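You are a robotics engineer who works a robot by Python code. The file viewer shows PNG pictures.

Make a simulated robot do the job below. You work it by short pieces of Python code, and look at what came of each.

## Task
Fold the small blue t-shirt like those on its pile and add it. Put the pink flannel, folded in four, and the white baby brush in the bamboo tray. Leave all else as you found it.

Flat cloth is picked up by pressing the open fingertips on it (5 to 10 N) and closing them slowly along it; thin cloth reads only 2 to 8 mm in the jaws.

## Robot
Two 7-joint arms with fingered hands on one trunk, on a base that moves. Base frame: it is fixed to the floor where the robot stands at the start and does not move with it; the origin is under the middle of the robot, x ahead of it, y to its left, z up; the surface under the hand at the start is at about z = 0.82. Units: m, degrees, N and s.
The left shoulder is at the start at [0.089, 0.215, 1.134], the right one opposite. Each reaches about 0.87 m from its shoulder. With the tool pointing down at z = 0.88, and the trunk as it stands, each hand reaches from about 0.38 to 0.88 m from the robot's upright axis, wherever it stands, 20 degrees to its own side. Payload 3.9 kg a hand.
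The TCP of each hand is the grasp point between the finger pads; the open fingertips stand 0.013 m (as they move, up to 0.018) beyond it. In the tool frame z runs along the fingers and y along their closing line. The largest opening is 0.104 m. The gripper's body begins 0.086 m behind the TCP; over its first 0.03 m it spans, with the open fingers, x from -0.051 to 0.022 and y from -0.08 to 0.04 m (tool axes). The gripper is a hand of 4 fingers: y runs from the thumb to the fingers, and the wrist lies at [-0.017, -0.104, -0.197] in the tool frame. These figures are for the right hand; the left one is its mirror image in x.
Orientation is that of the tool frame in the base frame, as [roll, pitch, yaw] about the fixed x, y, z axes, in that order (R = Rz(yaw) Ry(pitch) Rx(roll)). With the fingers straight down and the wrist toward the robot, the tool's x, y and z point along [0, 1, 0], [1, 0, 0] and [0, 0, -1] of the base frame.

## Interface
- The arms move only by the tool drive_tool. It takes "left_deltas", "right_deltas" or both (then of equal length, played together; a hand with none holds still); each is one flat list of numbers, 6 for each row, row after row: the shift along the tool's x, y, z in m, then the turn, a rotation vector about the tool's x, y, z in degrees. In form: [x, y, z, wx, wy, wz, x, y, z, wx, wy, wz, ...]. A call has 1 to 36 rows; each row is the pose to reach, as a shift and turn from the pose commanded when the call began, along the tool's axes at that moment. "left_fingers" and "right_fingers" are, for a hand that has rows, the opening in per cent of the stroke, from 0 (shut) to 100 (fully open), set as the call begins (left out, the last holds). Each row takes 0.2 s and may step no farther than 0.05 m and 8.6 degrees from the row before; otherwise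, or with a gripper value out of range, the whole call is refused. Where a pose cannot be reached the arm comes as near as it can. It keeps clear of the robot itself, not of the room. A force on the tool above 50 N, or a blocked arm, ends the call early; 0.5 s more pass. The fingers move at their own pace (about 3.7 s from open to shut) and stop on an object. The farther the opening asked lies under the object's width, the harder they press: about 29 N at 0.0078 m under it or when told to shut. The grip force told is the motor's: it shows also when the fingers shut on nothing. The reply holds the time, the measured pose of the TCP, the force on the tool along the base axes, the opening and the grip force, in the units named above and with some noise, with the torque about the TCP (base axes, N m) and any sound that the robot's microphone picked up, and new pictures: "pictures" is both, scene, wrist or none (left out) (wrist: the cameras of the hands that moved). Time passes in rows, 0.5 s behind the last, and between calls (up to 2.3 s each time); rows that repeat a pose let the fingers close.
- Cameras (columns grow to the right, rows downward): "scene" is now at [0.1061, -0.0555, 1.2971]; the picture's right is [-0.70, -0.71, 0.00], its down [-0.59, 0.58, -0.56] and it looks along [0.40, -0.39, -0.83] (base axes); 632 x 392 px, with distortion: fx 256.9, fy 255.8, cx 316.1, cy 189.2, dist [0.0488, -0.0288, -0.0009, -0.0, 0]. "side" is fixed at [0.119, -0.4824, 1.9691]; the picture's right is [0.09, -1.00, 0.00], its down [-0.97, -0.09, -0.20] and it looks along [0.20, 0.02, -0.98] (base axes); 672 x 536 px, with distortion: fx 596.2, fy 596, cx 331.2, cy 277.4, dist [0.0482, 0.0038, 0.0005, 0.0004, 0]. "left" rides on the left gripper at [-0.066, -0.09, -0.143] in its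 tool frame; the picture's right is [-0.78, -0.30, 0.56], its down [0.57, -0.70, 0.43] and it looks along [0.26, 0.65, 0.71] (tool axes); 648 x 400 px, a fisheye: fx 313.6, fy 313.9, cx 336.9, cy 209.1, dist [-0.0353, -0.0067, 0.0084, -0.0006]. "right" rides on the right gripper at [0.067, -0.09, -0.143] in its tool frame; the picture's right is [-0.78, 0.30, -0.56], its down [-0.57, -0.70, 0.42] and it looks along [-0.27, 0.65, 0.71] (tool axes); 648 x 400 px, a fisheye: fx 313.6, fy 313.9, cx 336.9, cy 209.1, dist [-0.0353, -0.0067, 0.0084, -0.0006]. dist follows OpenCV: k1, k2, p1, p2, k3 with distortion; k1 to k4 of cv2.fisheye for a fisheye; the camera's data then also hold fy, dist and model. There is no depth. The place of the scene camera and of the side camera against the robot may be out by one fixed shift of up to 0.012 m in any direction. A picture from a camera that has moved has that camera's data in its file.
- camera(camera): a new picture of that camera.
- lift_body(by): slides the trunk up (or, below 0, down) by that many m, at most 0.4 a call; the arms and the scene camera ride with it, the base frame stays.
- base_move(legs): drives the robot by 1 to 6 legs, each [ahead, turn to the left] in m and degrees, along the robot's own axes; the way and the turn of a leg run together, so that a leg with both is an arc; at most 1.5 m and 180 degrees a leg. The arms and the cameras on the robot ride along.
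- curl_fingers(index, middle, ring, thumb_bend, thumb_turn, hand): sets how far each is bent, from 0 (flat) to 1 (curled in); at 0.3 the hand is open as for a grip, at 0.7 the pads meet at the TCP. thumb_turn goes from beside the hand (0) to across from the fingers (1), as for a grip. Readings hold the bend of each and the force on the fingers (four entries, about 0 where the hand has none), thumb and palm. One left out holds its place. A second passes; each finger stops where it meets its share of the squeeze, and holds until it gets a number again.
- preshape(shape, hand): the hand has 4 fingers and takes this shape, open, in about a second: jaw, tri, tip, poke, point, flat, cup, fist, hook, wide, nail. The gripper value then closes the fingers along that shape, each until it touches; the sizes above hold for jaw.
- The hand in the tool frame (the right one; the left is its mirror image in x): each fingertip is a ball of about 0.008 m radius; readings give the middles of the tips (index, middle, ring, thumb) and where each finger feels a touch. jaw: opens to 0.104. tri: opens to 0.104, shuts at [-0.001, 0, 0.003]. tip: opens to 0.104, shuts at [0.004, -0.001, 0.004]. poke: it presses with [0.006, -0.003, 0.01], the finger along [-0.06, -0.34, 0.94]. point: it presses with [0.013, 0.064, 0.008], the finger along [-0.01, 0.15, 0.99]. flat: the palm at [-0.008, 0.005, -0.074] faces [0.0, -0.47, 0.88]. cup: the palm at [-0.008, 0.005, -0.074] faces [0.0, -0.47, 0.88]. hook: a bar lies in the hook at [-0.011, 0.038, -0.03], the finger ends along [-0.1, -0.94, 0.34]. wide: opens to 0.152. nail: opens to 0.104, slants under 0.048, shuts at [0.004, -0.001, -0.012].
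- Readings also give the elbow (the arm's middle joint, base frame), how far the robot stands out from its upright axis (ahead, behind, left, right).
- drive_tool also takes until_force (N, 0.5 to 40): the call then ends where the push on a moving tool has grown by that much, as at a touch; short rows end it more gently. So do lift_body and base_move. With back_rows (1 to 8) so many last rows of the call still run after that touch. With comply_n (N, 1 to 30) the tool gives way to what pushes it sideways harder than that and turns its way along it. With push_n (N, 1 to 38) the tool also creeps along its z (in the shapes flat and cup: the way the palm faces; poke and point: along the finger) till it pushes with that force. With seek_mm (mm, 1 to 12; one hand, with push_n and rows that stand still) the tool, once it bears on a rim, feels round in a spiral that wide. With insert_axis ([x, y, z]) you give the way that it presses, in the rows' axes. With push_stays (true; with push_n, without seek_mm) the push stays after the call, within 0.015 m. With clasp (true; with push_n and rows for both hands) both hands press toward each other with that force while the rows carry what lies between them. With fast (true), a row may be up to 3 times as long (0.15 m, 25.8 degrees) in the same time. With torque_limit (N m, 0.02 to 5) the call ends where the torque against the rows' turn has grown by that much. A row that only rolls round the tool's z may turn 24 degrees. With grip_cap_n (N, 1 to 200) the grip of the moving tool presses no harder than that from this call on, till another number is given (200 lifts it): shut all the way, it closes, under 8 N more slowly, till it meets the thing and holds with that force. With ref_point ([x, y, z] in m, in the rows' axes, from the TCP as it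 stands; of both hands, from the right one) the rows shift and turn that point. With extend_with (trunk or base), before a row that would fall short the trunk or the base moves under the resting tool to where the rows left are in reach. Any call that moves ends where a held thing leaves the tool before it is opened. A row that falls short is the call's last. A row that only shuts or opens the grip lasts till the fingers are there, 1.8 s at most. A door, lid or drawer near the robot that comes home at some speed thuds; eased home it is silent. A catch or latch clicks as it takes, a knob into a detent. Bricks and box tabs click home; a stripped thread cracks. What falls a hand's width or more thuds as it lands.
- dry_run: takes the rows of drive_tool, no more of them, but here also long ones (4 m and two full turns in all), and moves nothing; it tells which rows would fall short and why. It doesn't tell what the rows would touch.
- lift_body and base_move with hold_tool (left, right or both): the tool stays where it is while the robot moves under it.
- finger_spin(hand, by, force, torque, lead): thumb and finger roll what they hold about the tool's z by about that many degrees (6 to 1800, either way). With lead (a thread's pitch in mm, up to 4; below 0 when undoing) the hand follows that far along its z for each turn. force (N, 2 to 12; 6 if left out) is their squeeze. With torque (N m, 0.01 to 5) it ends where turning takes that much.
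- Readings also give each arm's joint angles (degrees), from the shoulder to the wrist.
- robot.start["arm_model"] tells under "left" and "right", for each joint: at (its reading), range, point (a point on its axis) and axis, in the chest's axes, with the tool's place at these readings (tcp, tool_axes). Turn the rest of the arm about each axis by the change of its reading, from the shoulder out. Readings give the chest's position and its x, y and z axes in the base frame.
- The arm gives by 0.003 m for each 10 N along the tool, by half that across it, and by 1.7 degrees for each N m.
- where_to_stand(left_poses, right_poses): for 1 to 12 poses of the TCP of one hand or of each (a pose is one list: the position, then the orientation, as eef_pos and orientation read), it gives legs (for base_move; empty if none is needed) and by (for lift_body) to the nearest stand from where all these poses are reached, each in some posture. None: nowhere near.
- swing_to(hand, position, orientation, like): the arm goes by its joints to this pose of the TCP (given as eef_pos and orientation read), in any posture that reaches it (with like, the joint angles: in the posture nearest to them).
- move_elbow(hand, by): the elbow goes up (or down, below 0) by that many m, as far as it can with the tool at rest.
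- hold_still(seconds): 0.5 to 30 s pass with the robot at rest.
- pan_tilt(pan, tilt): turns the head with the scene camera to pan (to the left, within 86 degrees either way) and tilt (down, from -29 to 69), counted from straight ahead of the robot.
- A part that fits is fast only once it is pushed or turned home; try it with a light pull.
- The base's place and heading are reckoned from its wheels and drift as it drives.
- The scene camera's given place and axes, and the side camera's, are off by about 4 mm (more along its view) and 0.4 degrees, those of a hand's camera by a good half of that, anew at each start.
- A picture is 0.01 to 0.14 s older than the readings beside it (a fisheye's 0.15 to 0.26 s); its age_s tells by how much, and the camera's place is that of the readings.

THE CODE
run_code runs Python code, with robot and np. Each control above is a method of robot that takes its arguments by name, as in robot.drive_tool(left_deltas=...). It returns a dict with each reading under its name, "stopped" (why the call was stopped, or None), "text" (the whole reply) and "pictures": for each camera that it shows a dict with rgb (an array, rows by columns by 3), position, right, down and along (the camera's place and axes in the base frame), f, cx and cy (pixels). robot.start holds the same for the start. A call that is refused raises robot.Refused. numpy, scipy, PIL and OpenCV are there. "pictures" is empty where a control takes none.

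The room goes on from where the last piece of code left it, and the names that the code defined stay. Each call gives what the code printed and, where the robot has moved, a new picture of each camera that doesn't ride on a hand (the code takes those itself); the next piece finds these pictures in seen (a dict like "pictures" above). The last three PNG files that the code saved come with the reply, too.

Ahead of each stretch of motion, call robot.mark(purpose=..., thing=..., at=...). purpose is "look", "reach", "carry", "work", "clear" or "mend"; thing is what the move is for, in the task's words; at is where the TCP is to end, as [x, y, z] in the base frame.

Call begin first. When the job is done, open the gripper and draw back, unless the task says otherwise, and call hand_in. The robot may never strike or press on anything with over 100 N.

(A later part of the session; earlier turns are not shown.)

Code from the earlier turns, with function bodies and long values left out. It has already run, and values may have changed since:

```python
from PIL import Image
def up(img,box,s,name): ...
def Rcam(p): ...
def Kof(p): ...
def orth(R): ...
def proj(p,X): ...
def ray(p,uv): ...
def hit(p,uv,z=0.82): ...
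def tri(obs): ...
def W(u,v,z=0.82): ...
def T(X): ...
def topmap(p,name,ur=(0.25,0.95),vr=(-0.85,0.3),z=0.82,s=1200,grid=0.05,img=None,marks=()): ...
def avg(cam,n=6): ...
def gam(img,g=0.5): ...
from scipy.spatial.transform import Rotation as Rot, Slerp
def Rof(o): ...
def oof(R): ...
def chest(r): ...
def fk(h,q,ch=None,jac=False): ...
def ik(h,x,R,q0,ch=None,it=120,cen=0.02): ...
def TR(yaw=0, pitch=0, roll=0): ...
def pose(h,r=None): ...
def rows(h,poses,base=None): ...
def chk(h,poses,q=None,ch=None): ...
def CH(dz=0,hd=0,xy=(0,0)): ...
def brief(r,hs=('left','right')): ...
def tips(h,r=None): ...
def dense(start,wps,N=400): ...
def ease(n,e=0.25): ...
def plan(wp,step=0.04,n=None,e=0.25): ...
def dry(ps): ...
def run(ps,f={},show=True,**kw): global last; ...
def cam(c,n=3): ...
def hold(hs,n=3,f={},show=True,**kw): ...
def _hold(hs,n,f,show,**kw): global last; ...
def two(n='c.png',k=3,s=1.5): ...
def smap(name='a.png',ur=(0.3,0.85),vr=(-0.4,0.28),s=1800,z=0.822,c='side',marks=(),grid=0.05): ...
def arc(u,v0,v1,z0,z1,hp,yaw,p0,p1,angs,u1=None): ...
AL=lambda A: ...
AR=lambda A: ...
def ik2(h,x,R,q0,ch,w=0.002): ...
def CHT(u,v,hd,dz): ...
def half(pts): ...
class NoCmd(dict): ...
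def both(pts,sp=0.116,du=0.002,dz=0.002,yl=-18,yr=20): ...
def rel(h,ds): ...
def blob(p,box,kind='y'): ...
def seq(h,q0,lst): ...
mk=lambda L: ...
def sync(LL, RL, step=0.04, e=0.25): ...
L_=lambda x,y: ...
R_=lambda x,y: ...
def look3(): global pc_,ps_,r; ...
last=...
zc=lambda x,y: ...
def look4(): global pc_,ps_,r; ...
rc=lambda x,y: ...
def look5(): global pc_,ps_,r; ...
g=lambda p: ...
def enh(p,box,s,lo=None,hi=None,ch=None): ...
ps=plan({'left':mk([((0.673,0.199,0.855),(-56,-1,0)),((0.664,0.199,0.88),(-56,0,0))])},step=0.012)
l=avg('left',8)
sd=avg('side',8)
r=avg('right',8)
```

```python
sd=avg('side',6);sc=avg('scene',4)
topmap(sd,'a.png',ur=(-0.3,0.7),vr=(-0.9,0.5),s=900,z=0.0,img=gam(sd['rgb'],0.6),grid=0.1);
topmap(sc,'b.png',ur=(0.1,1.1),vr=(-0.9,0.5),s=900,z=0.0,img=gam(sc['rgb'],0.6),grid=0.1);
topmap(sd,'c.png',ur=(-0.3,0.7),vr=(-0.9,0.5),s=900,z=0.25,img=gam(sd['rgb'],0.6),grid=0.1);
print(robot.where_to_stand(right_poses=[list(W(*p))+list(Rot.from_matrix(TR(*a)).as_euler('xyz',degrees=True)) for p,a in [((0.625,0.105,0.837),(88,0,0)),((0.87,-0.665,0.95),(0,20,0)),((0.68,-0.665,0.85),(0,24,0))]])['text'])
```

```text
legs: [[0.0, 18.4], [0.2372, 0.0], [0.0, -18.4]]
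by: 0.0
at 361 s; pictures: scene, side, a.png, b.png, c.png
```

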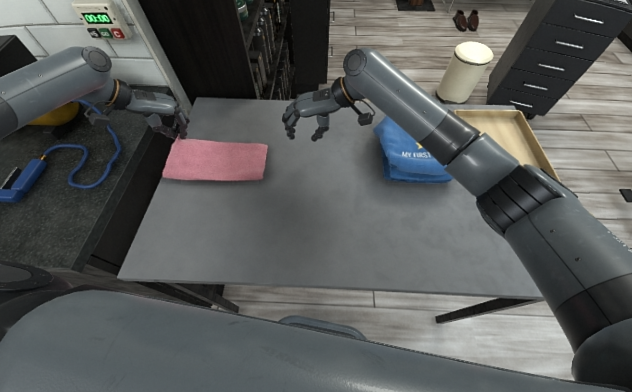

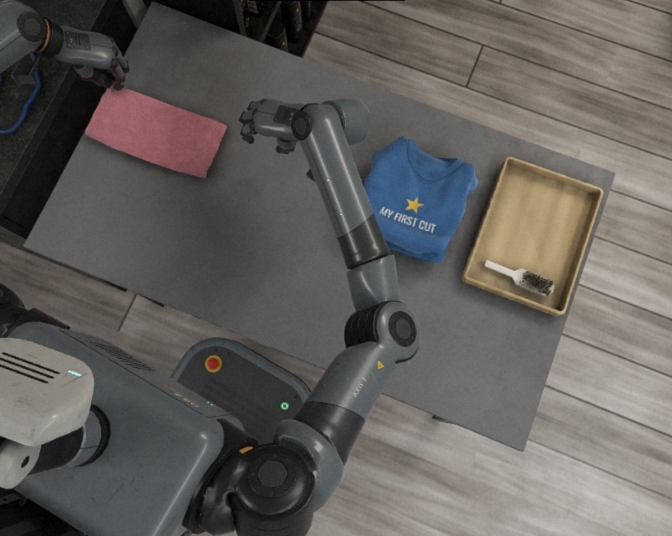

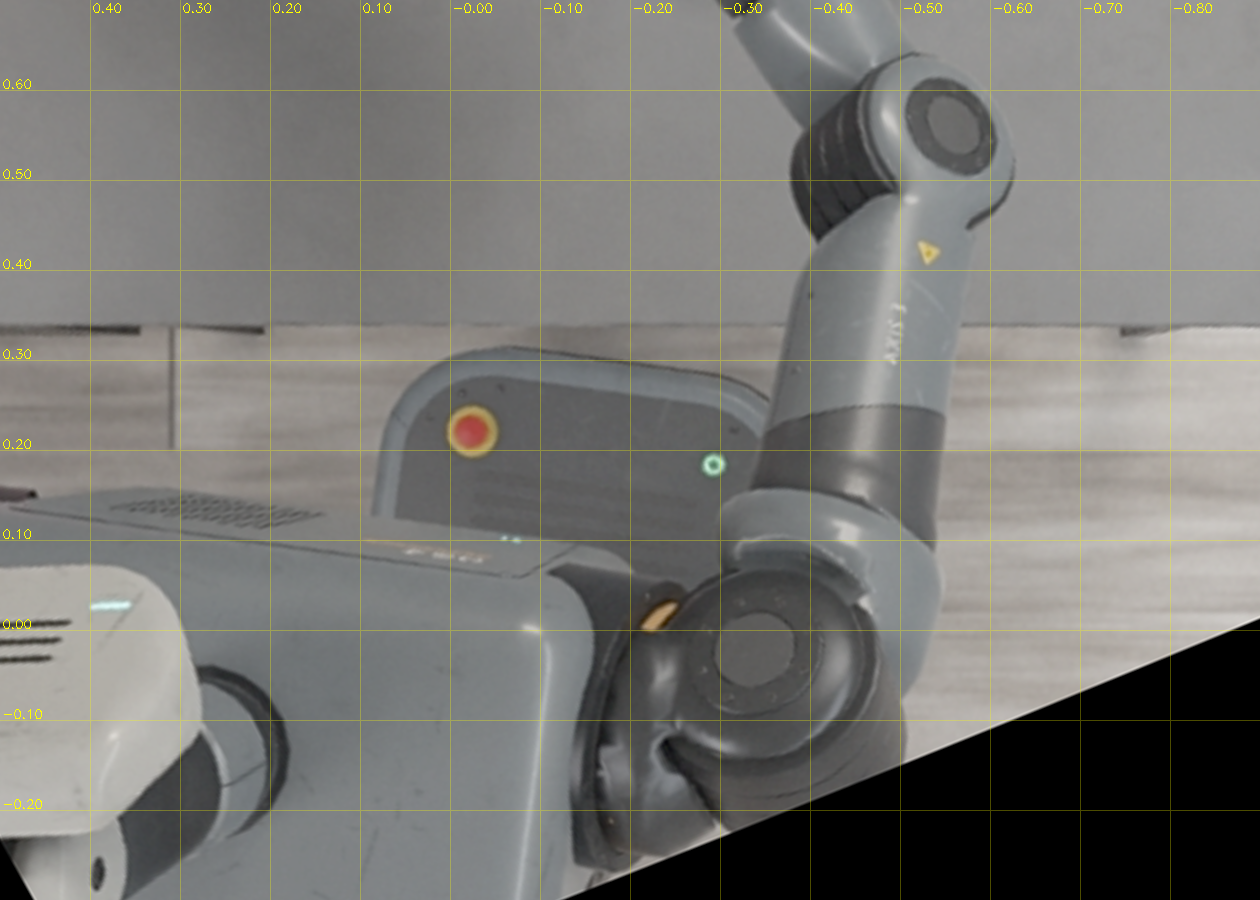

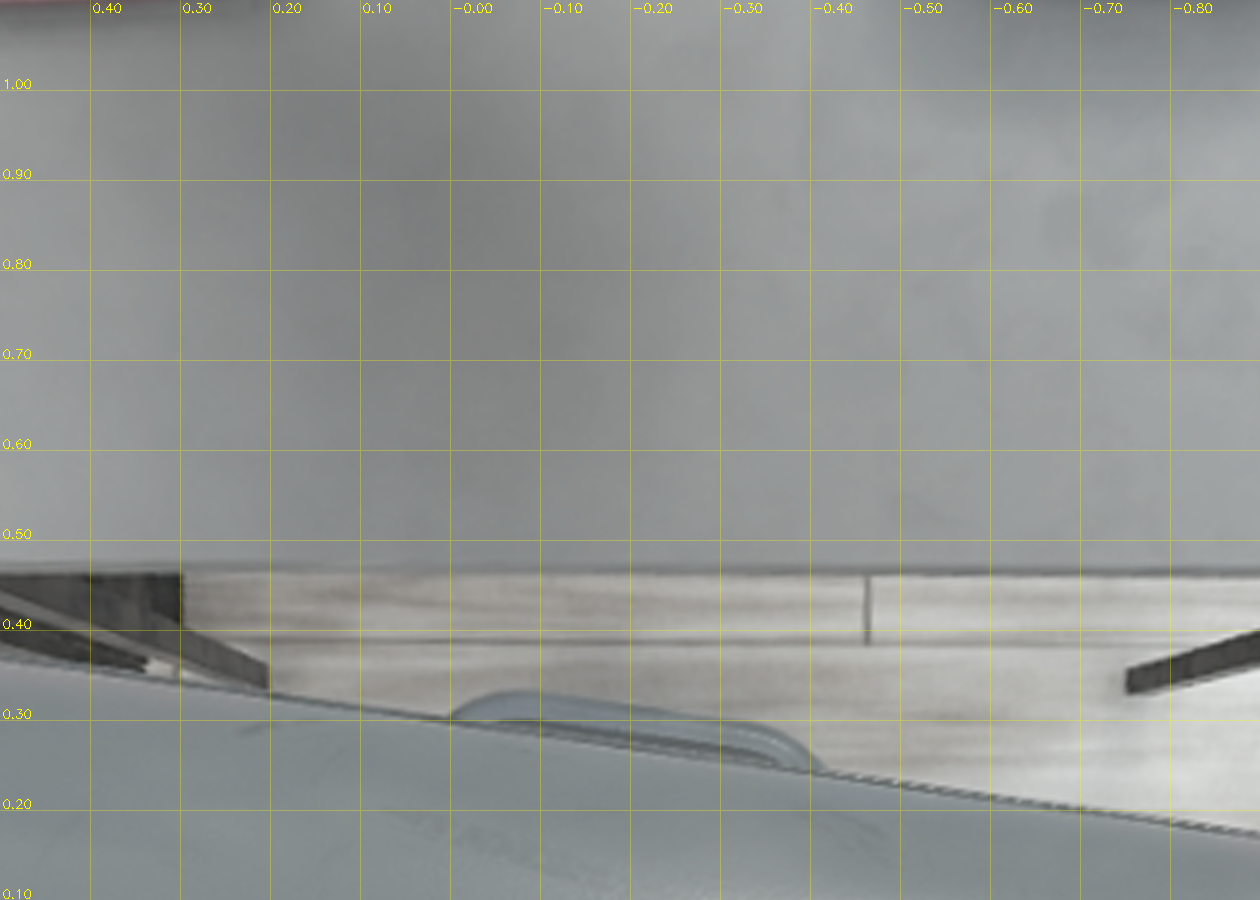

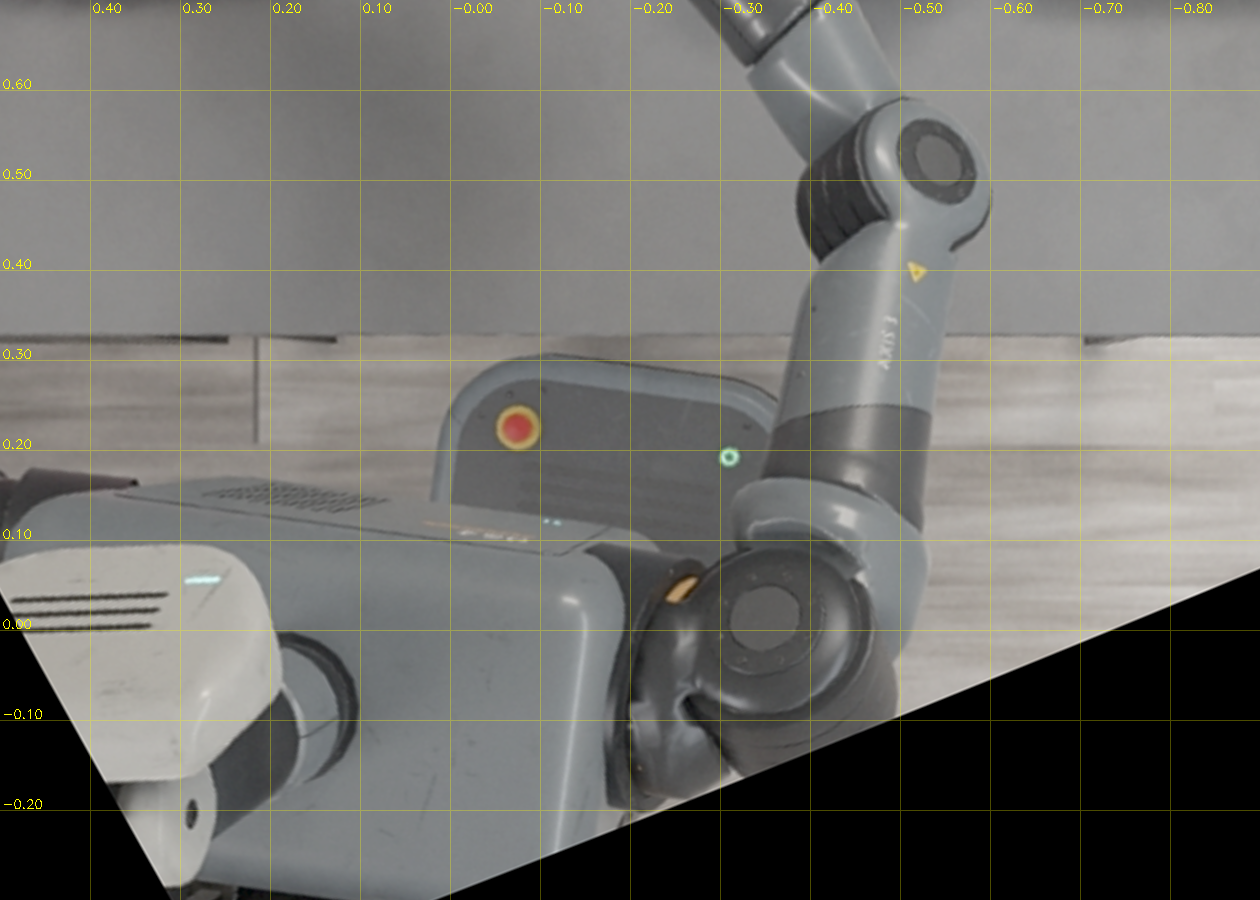

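```python
c0,A0=chest(last);Rz=Rot.from_euler('z',20,degrees=True).as_matrix()
ch=(c0,Rz@A0)
q=seq('right',np.array(last['right_joint angles']),[((0.625,0.10,0.86),(88,0,0)),((0.625,0.105,0.837),(88,0,0)),((0.625,0.09,0.98),(85,0,0)),((0.66,-0.15,1.06),(50,4,0)),((0.76,-0.45,1.06),(15,10,0)),((0.86,-0.665,1.02),(0,20,0)),((0.87,-0.665,0.95),(0,20,0)),((0.78,-0.665,0.92),(0,24,0)),((0.70,-0.665,0.87),(0,24,0)),((0.68,-0.665,0.85),(0,24,0))])
robot.mark(purpose="mend",thing="pink flannel",at=W(0.675,0.2,0.837).tolist())
ps=plan({'left':mk([((0.672,0.201,0.855),(-58,-1,0)),((0.675,0.201,0.838),(-60,-1,0))])},step=0.015)
run(ps)
run({'left':rel('left',[(0,0.0008*k,0) for k in range(1,8)])},{'left':36},push_n=3)
l=avg('left',6);Image.fromarray(gam(l['rgb'],0.8)).resize((1296,800),Image.BICUBIC).save('b.png')
print(tips('left').round(3))
```

```text
right (0.625, 0.1, 0.86) (88, 0, 0) [ 62.   9. -57.  63.  69. -56. -22.] err 0.0000 0.0 elb [ 0.44 -0.3   1.08]
right (0.625, 0.105, 0.837) (88, 0, 0) [ 62.   7. -58.  58.  70. -54. -24.] err 0.0000 0.0 elb [ 0.44 -0.29  1.08]
right (0.625, 0.09, 0.98) (85, 0, 0) [ 68.  16. -52.  77.  70. -67. -10.] err 0.0000 0.0 elb [ 0.47 -0.32  1.12]
right (0.66, -0.15, 1.06) (50, 4, 0) [ 43.  46. -28. 117.  56. -80.  19.] err 0.0000 0.0 elb [ 0.42 -0.51  1.08]
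right (0.76, -0.45, 1.06) (15, 10, 0) [ 19.  57.   2. 107.  51. -74.  17.] err 0.0000 0.0 elb [ 0.34 -0.59  1.07]
right (0.86, -0.665, 1.02) (0, 20, 0) [ 28.  59.   3.  66.  54. -49.  -3.] err 0.0000 0.0 elb [ 0.36 -0.58  1.09]
right (0.87, -0.665, 0.95) (0, 20, 0) [ 29.  54.   1.  58.  54. -41.  -8.] err 0.0000 0.0 elb [ 0.37 -0.57  1.08]
right (0.78, -0.665, 0.92) (0, 24, 0) [  3.  49.  15.  85.  48. -39.  -2.] err 0.0000 0.0 elb [ 0.27 -0.59  1.02]
right (0.7, -0.665, 0.87) (0, 24, 0) [-13.  42.  20.  97.  47. -35.  -3.] err 0.0000 0.0 elb [ 0.19 -0.59  1.  ]
right (0.68, -0.665, 0.85) (0, 24, 0) [-17.  41.  20.  98.  48. -32.  -4.] err 0.0000 0.0 elb [ 0.17 -0.59  0.99]
t 362.3 stopped: None chest z 1.2024
  left T [0.6758 0.201  0.8391] ori [-179.1, 0.1, 13.1] F [0.4, -0.2, 0.0] w 0.0 gf 28.9 ff [0.1, 0.1, 0.1, 0.1, 0.0, 0.0] q [ 27.  76. -36.  78. 113. -57. -62.] elb [0.3  0.28 1.14]
   | left joints allow a turn about the tool's z of: [60.0, -30.0]
t 364.9 stopped: None chest z 1.2024
  left T [0.6755 0.2065 0.8362] ori [-179.2, 0.1, 13.1] F [-0.3, -0.9, 2.8] w 0.0382 gf 0.1 ff [0.1, 0.1, 0.1, 0.1, 0.1, 0.0] q [ 27.  75. -35.  76. 113. -58. -63.] elb [0.3  0.28 1.14]
   | left joints allow a turn about the tool's z of: [50.0, -30.0]
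[[0.681 0.179 0.832]
 [0.699 0.19  0.832]
 [0.717 0.199 0.837]
 [0.662 0.232 0.833]]
at 365 s; pictures: scene, side, b.png
```

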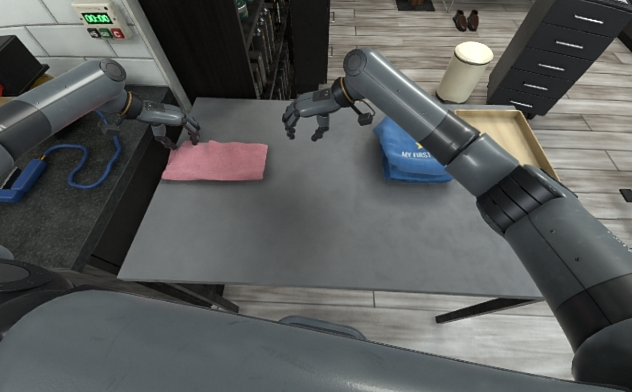

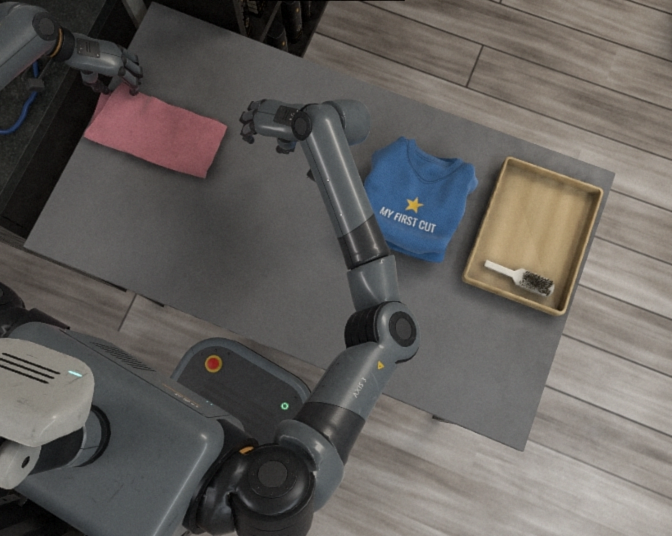

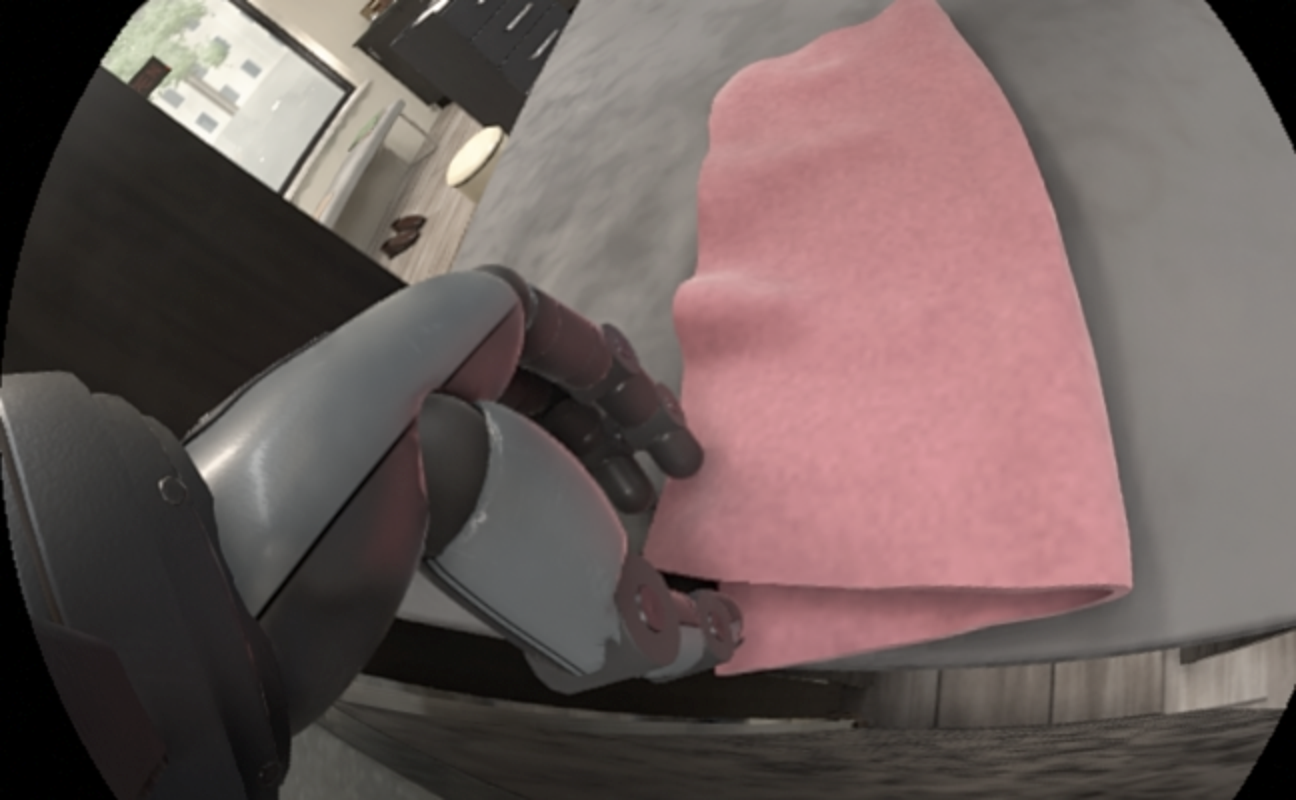

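```python
l=avg('left',8);sd=avg('side',8);r=avg('right',8)
topmap(sd,'a.png',ur=(0.52,0.75),vr=(-0.08,0.28),s=3400,z=0.826,img=g(sd),grid=0.02);
topmap(l,'b.png',ur=(0.54,0.73),vr=(0.0,0.27),s=4600,z=0.825,img=g(l),grid=0.02,marks=tips('left'));
enh(r,(180,50,420,290),5).save('c.png')
```

```text
at 365 s; pictures: a.png, b.png, c.png
```

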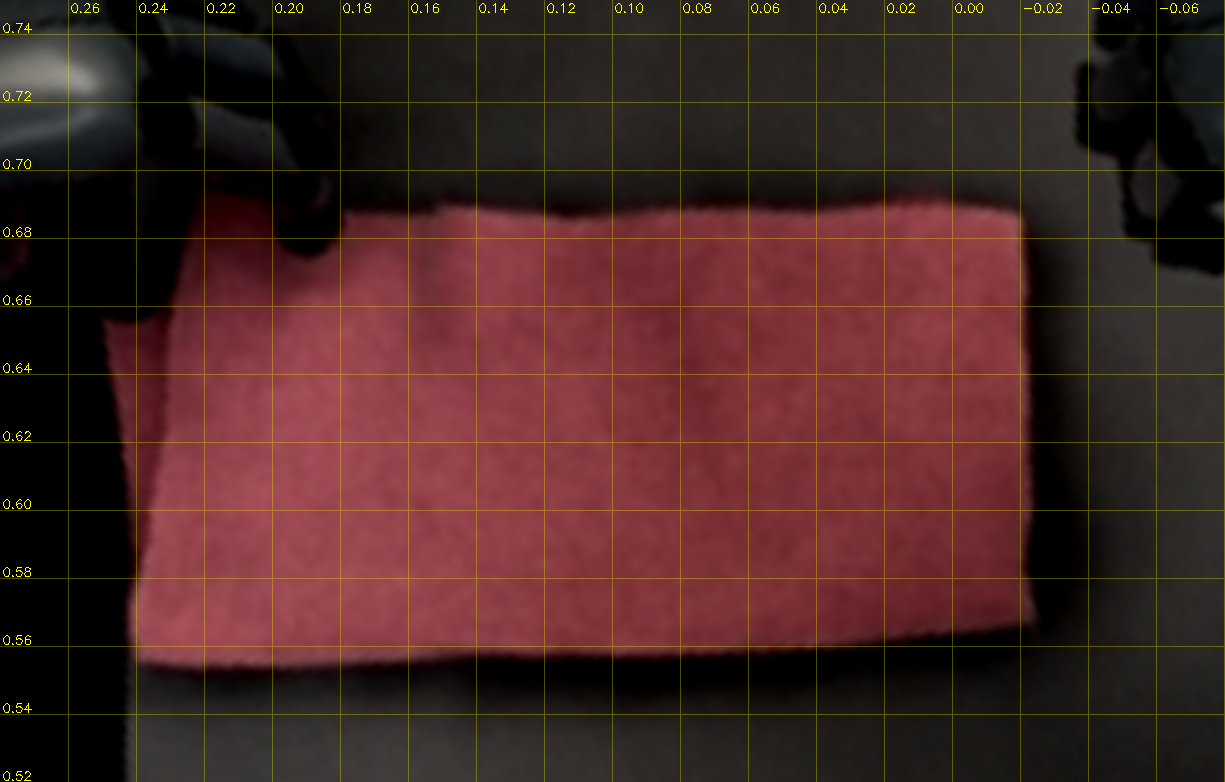

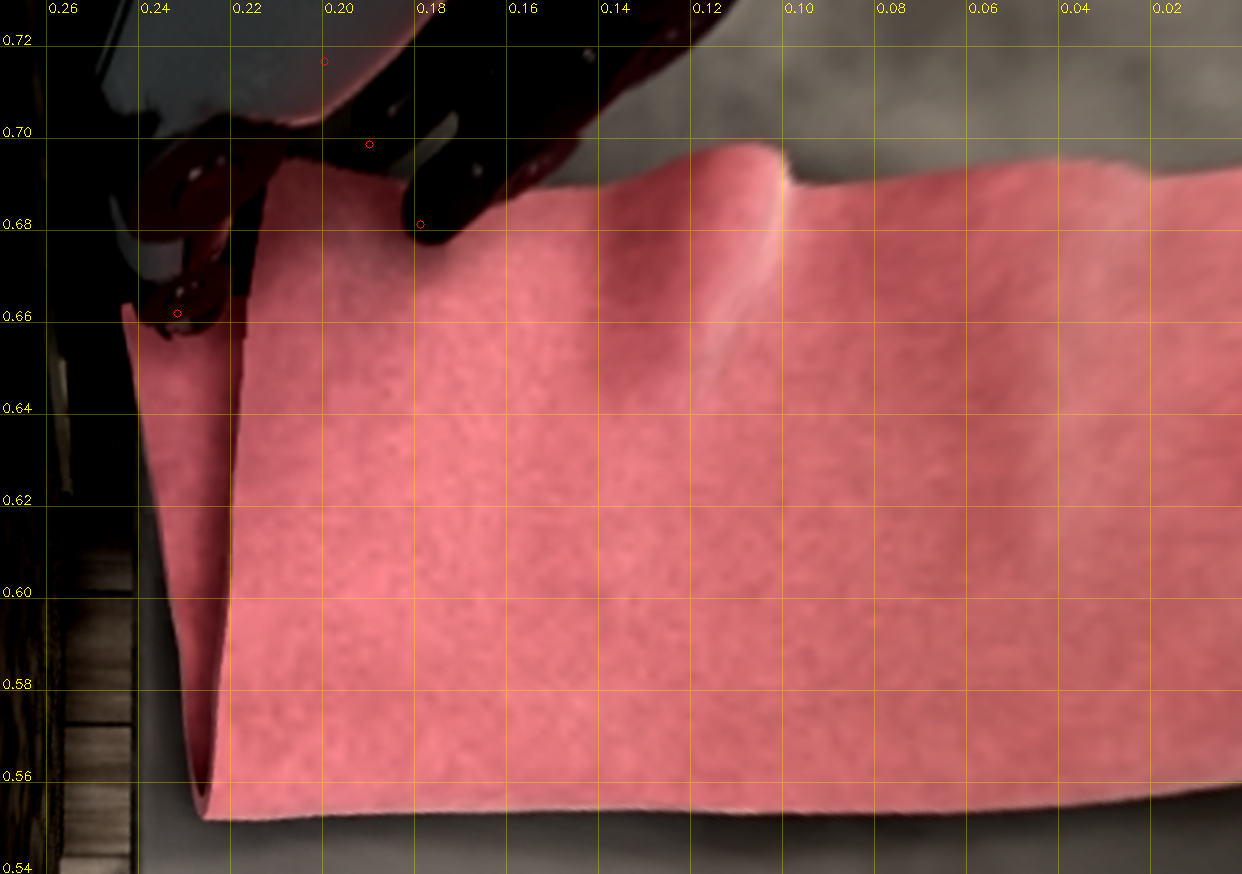

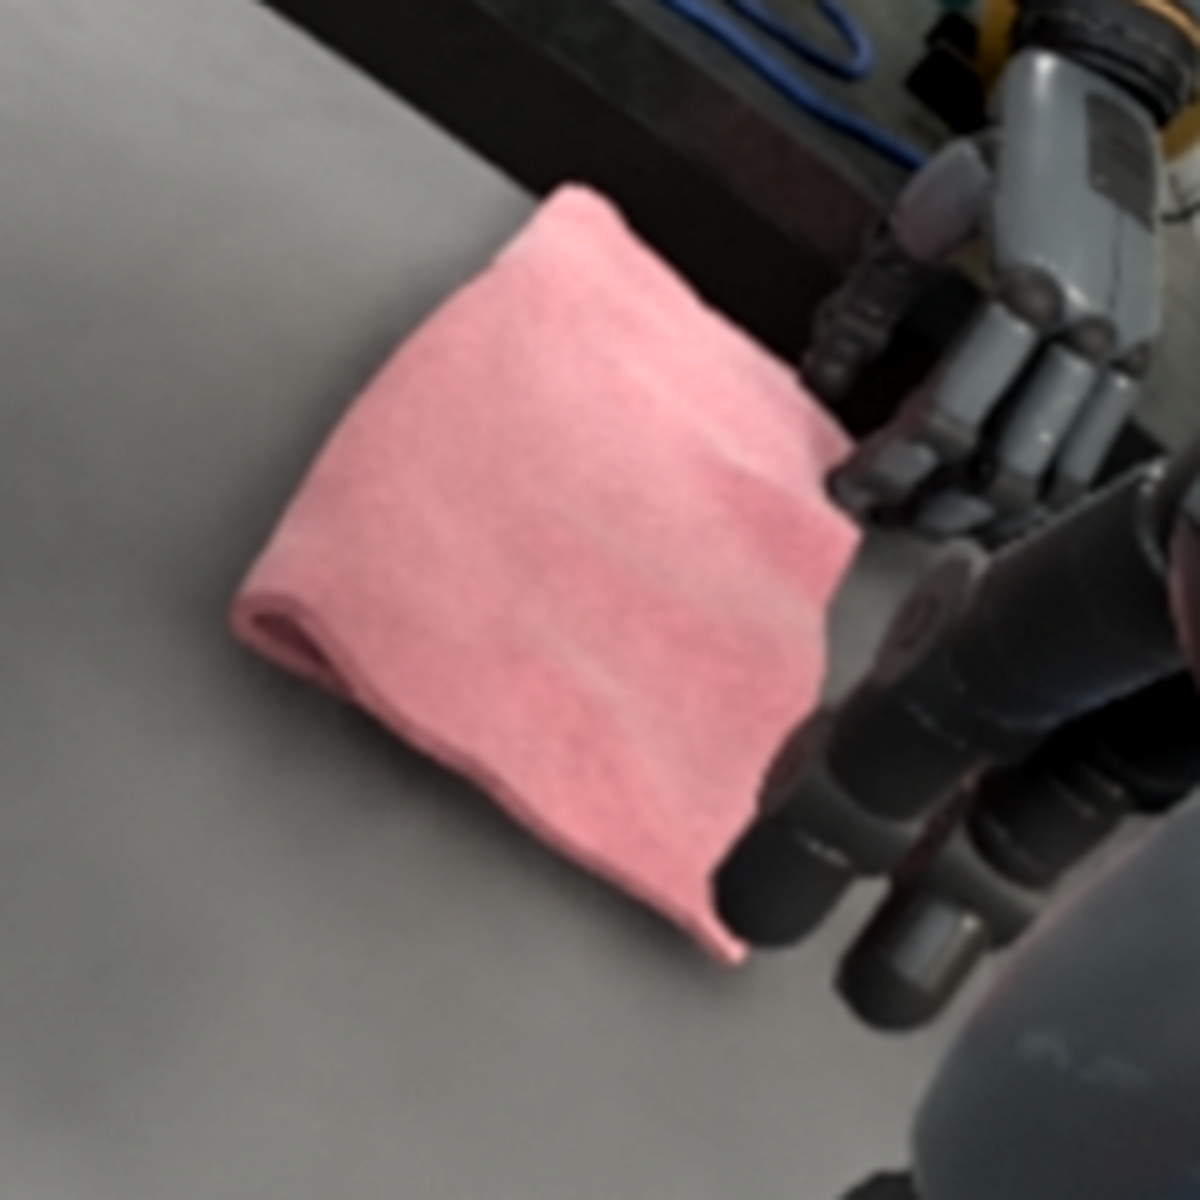

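```python
robot.mark(purpose="mend",thing="pink flannel",at=W(0.684,0.176,0.835).tolist())
ps=plan({'left':mk([((0.6755,0.2065,0.853),(-60,-1,0)),((0.68,0.19,0.858),(-76,0,0)),((0.684,0.176,0.85),(-92,0,0))])},step=0.022)
if dry(ps): run(ps)
l=avg('left',8);tp=tips('left');print(tp.round(4))
topmap(l,'a.png',ur=(0.62,0.73),vr=(0.09,0.26),s=7000,z=0.825,img=g(l),grid=0.01,marks=tp);
sd=avg('side',8)
topmap(sd,'b.png',ur=(0.52,0.75),vr=(-0.08,0.28),s=3400,z=0.826,img=g(sd),grid=0.02);
```

```text
dry: every row is in reach
t 367.7 stopped: None chest z 1.2024
  left T [0.6839 0.1758 0.8484] ori [-179.8, -0.1, -18.7] F [0.5, -0.4, 0.1] w 0.0377 gf 0.1 ff [0.0, 0.1, 0.0, 0.0, 0.1, 0.0] q [ 40.  63. -36.  59. 110. -84. -90.] elb [0.36 0.23 1.12]
   | left joints allow a turn about the tool's z of: [30.0, -60.0]
[[0.674  0.1507 0.845 ]
 [0.6946 0.1493 0.8444]
 [0.7151 0.1481 0.8494]
 [0.6855 0.2041 0.8454]]
at 368 s; pictures: scene, side, a.png, b.png
```

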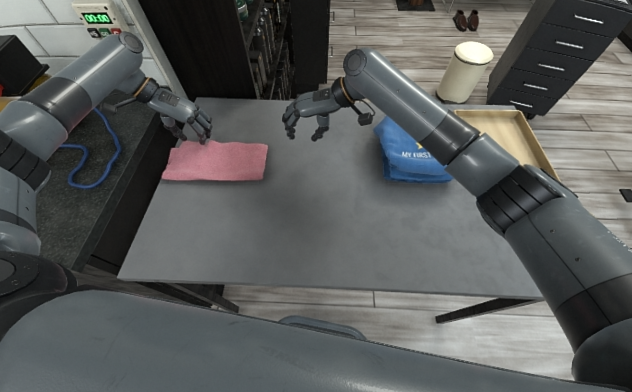

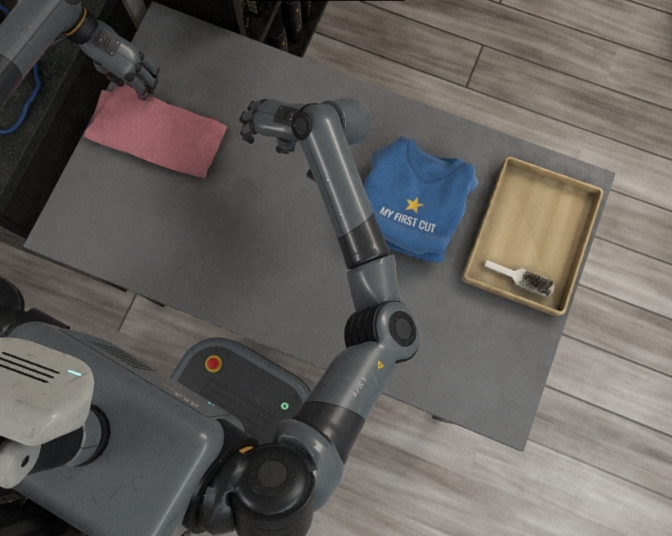

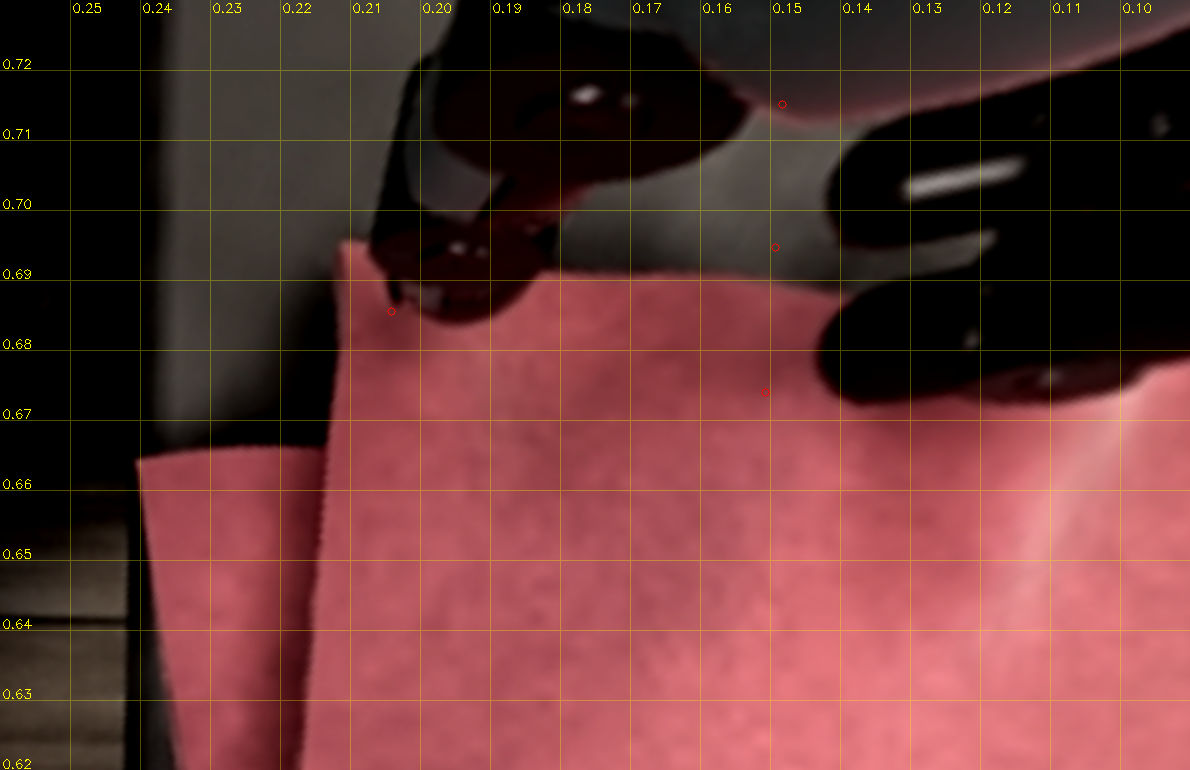

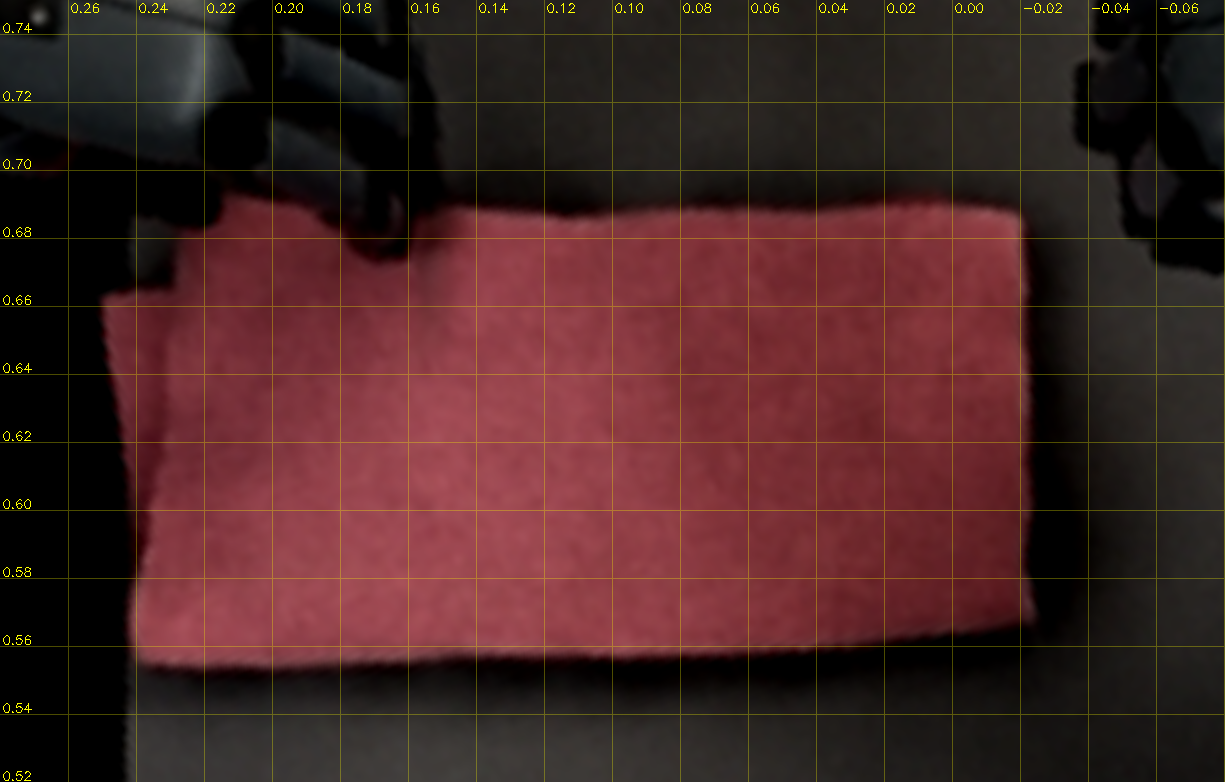

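```python
ps=plan({'left':mk([((0.6838,0.174,0.842),(-92,1,0)),((0.6838,0.174,0.836),(-92,1,0))])},step=0.008)
run(ps)
hold(['left'],5,push_n=8)
print(tips('left').round(4))
run({'left':rel('left',[(0,-0.0011*k,0) for k in range(1,9)]+[(0,-0.0088,0)]*4)},{'left':0},push_n=8)
print(tips('left').round(4))
l=avg('left',8);enh(l,(250,140,560,380),4).save('a.png')
sd=avg('side',8)
topmap(sd,'b.png',ur=(0.52,0.75),vr=(-0.08,0.28),s=3400,z=0.826,img=g(sd),grid=0.02);
```

```text
t 368.6 stopped: None chest z 1.2025
  left T [0.6835 0.1741 0.8375] ori [179.1, -0.2, -18.7] F [1.3, -0.1, 2.7] w 0.038 gf 0.0 ff [0.1, 0.1, 0.1, 0.0, 0.0, 0.0] q [ 40.  61. -36.  57. 110. -84. -92.] elb [0.37 0.23 1.12]
   | left joints allow a turn about the tool's z of: [30.0, -60.0]
t 369.7 stopped: None chest z 1.2027
  left T [0.6838 0.1741 0.8369] ori [178.9, -0.1, -18.6] F [0.7, 0.6, 8.0] w 0.0375 gf 0.1 ff [0.0, 0.2, 0.1, 0.0, 0.0, 0.0] q [ 40.  61. -36.  56. 110. -84. -93.] elb [0.37 0.23 1.12]
   | left_mean force: [0.74, 0.21, 6.27]
   | right_mean force: [-0.41, 0.53, -0.89]
   | left joints allow a turn about the tool's z of: [20.0, -60.0]
[[0.6739 0.149  0.8341]
 [0.6945 0.1476 0.8335]
 [0.715  0.1466 0.8385]
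 [0.6853 0.2024 0.8333]]
t 372.4 stopped: None chest z 1.2027
  left T [0.6839 0.1654 0.8358] ori [179.1, -0.1, -18.6] F [0.9, 1.6, 8.1] w 0.0 gf 29.1 ff [0.0, 0.1, 0.1, 0.1, 0.0, 0.1] q [ 40.  61. -36.  58. 110. -83. -91.] elb [0.36 0.23 1.12]
   | left_mean force: [0.5, 0.98, 7.6]
   | right_mean force: [-0.45, 0.45, -0.77]
   | left joints allow a turn about the tool's z of: [30.0, -60.0]
[[0.6751 0.1516 0.8328]
 [0.6942 0.1686 0.8357]
 [0.7139 0.1627 0.8359]
 [0.6839 0.1677 0.8355]]
at 373 s; pictures: scene, side, a.png, b.png
```

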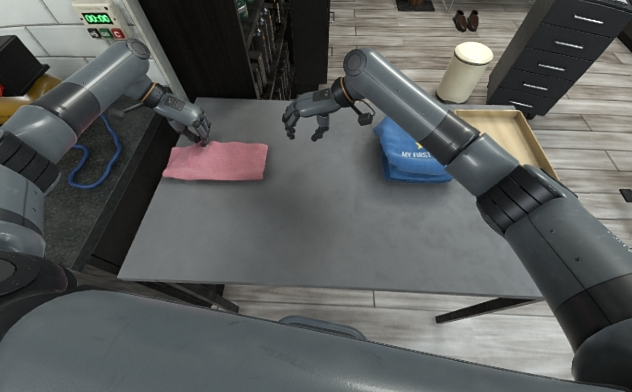

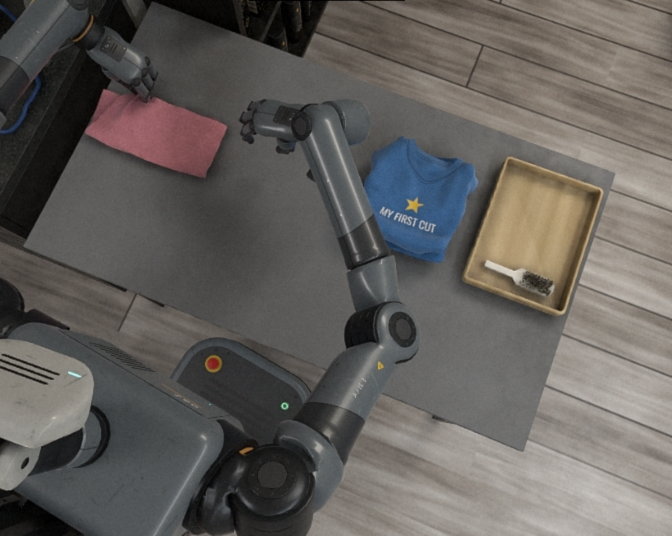

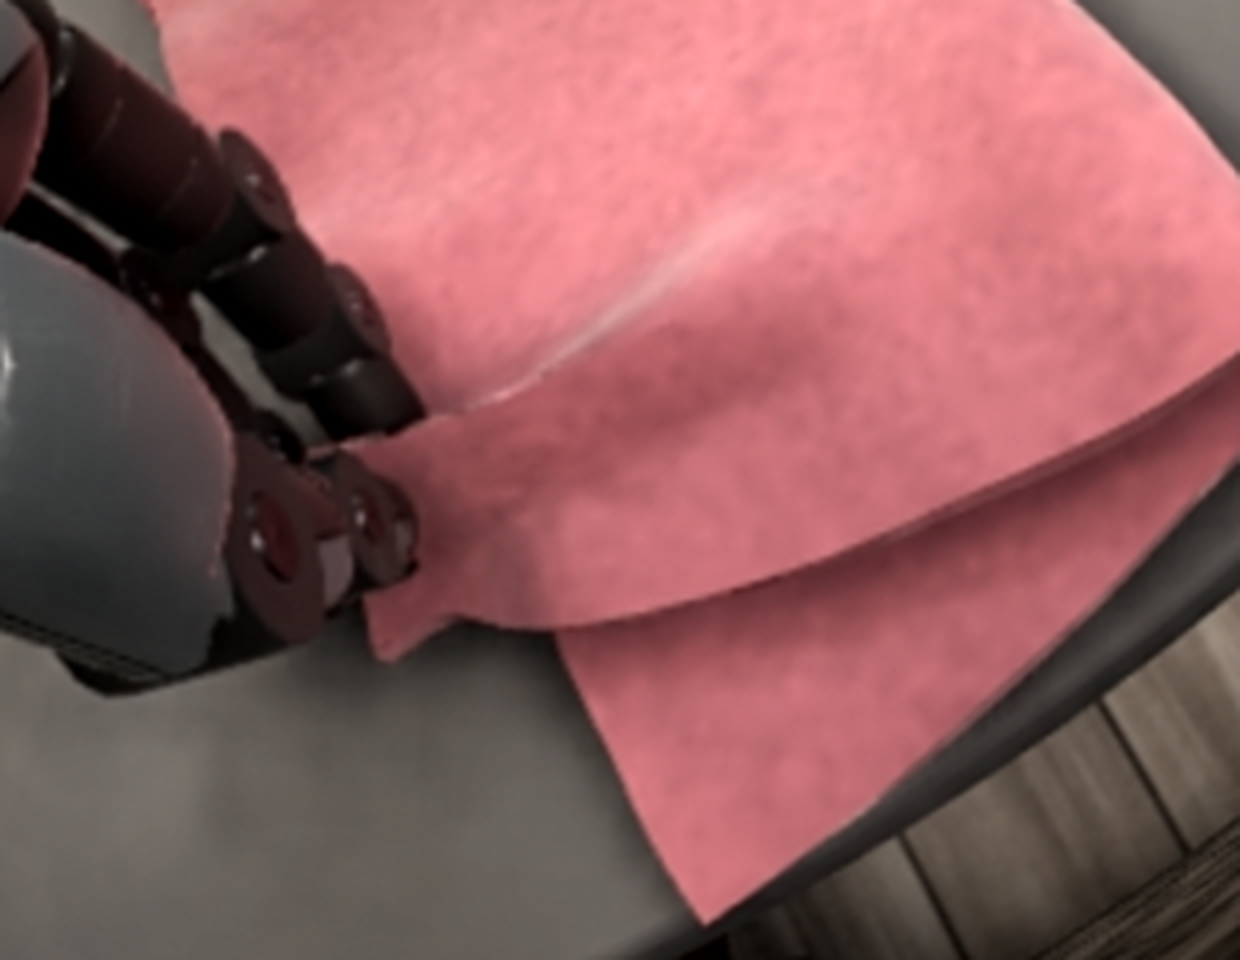

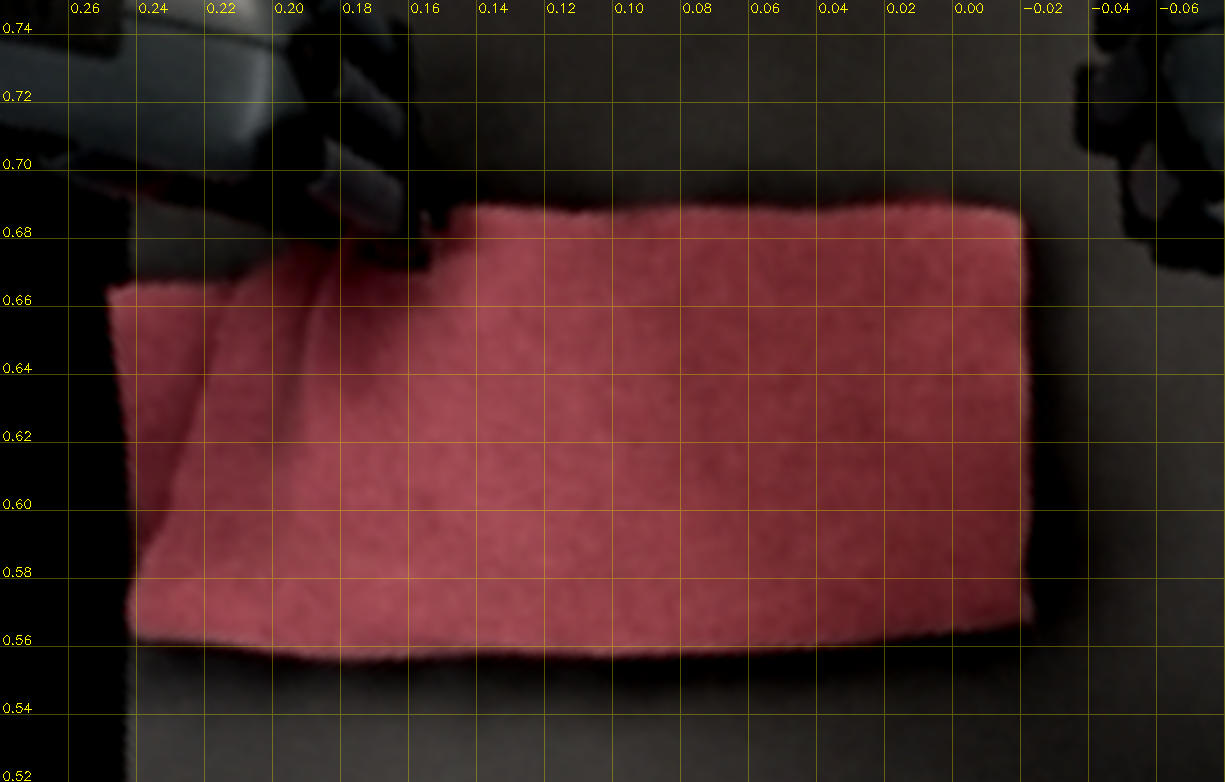

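```python
ps=plan({'left':mk([((0.68,0.165,0.86),(-92,1,0)),((0.655,0.165,0.905),(-92,0,0)),((0.625,0.168,0.925),(-92,0,0))])},step=0.018)
if dry(ps): run(ps)
l,r=two()
sd=avg('side',8)
topmap(sd,'b.png',ur=(0.52,0.75),vr=(-0.08,0.28),s=3400,z=0.826,img=g(sd),grid=0.02);
```

```text
dry: every row is in reach
t 374.6 stopped: None chest z 1.2035
  left T [0.625  0.1679 0.9202] ori [179.8, -0.1, -18.6] F [0.5, -0.5, -0.2] w 0.0 gf 28.9 ff [0.1, 0.1, 0.0, 0.0, 0.1, 0.0] q [ 28.  81. -29.  86. 120. -79. -80.] elb [0.3  0.29 1.17]
   | left joints allow a turn about the tool's z of: [110.0, -60.0]
at 381 s; pictures: scene, side, c.png, b.png
```

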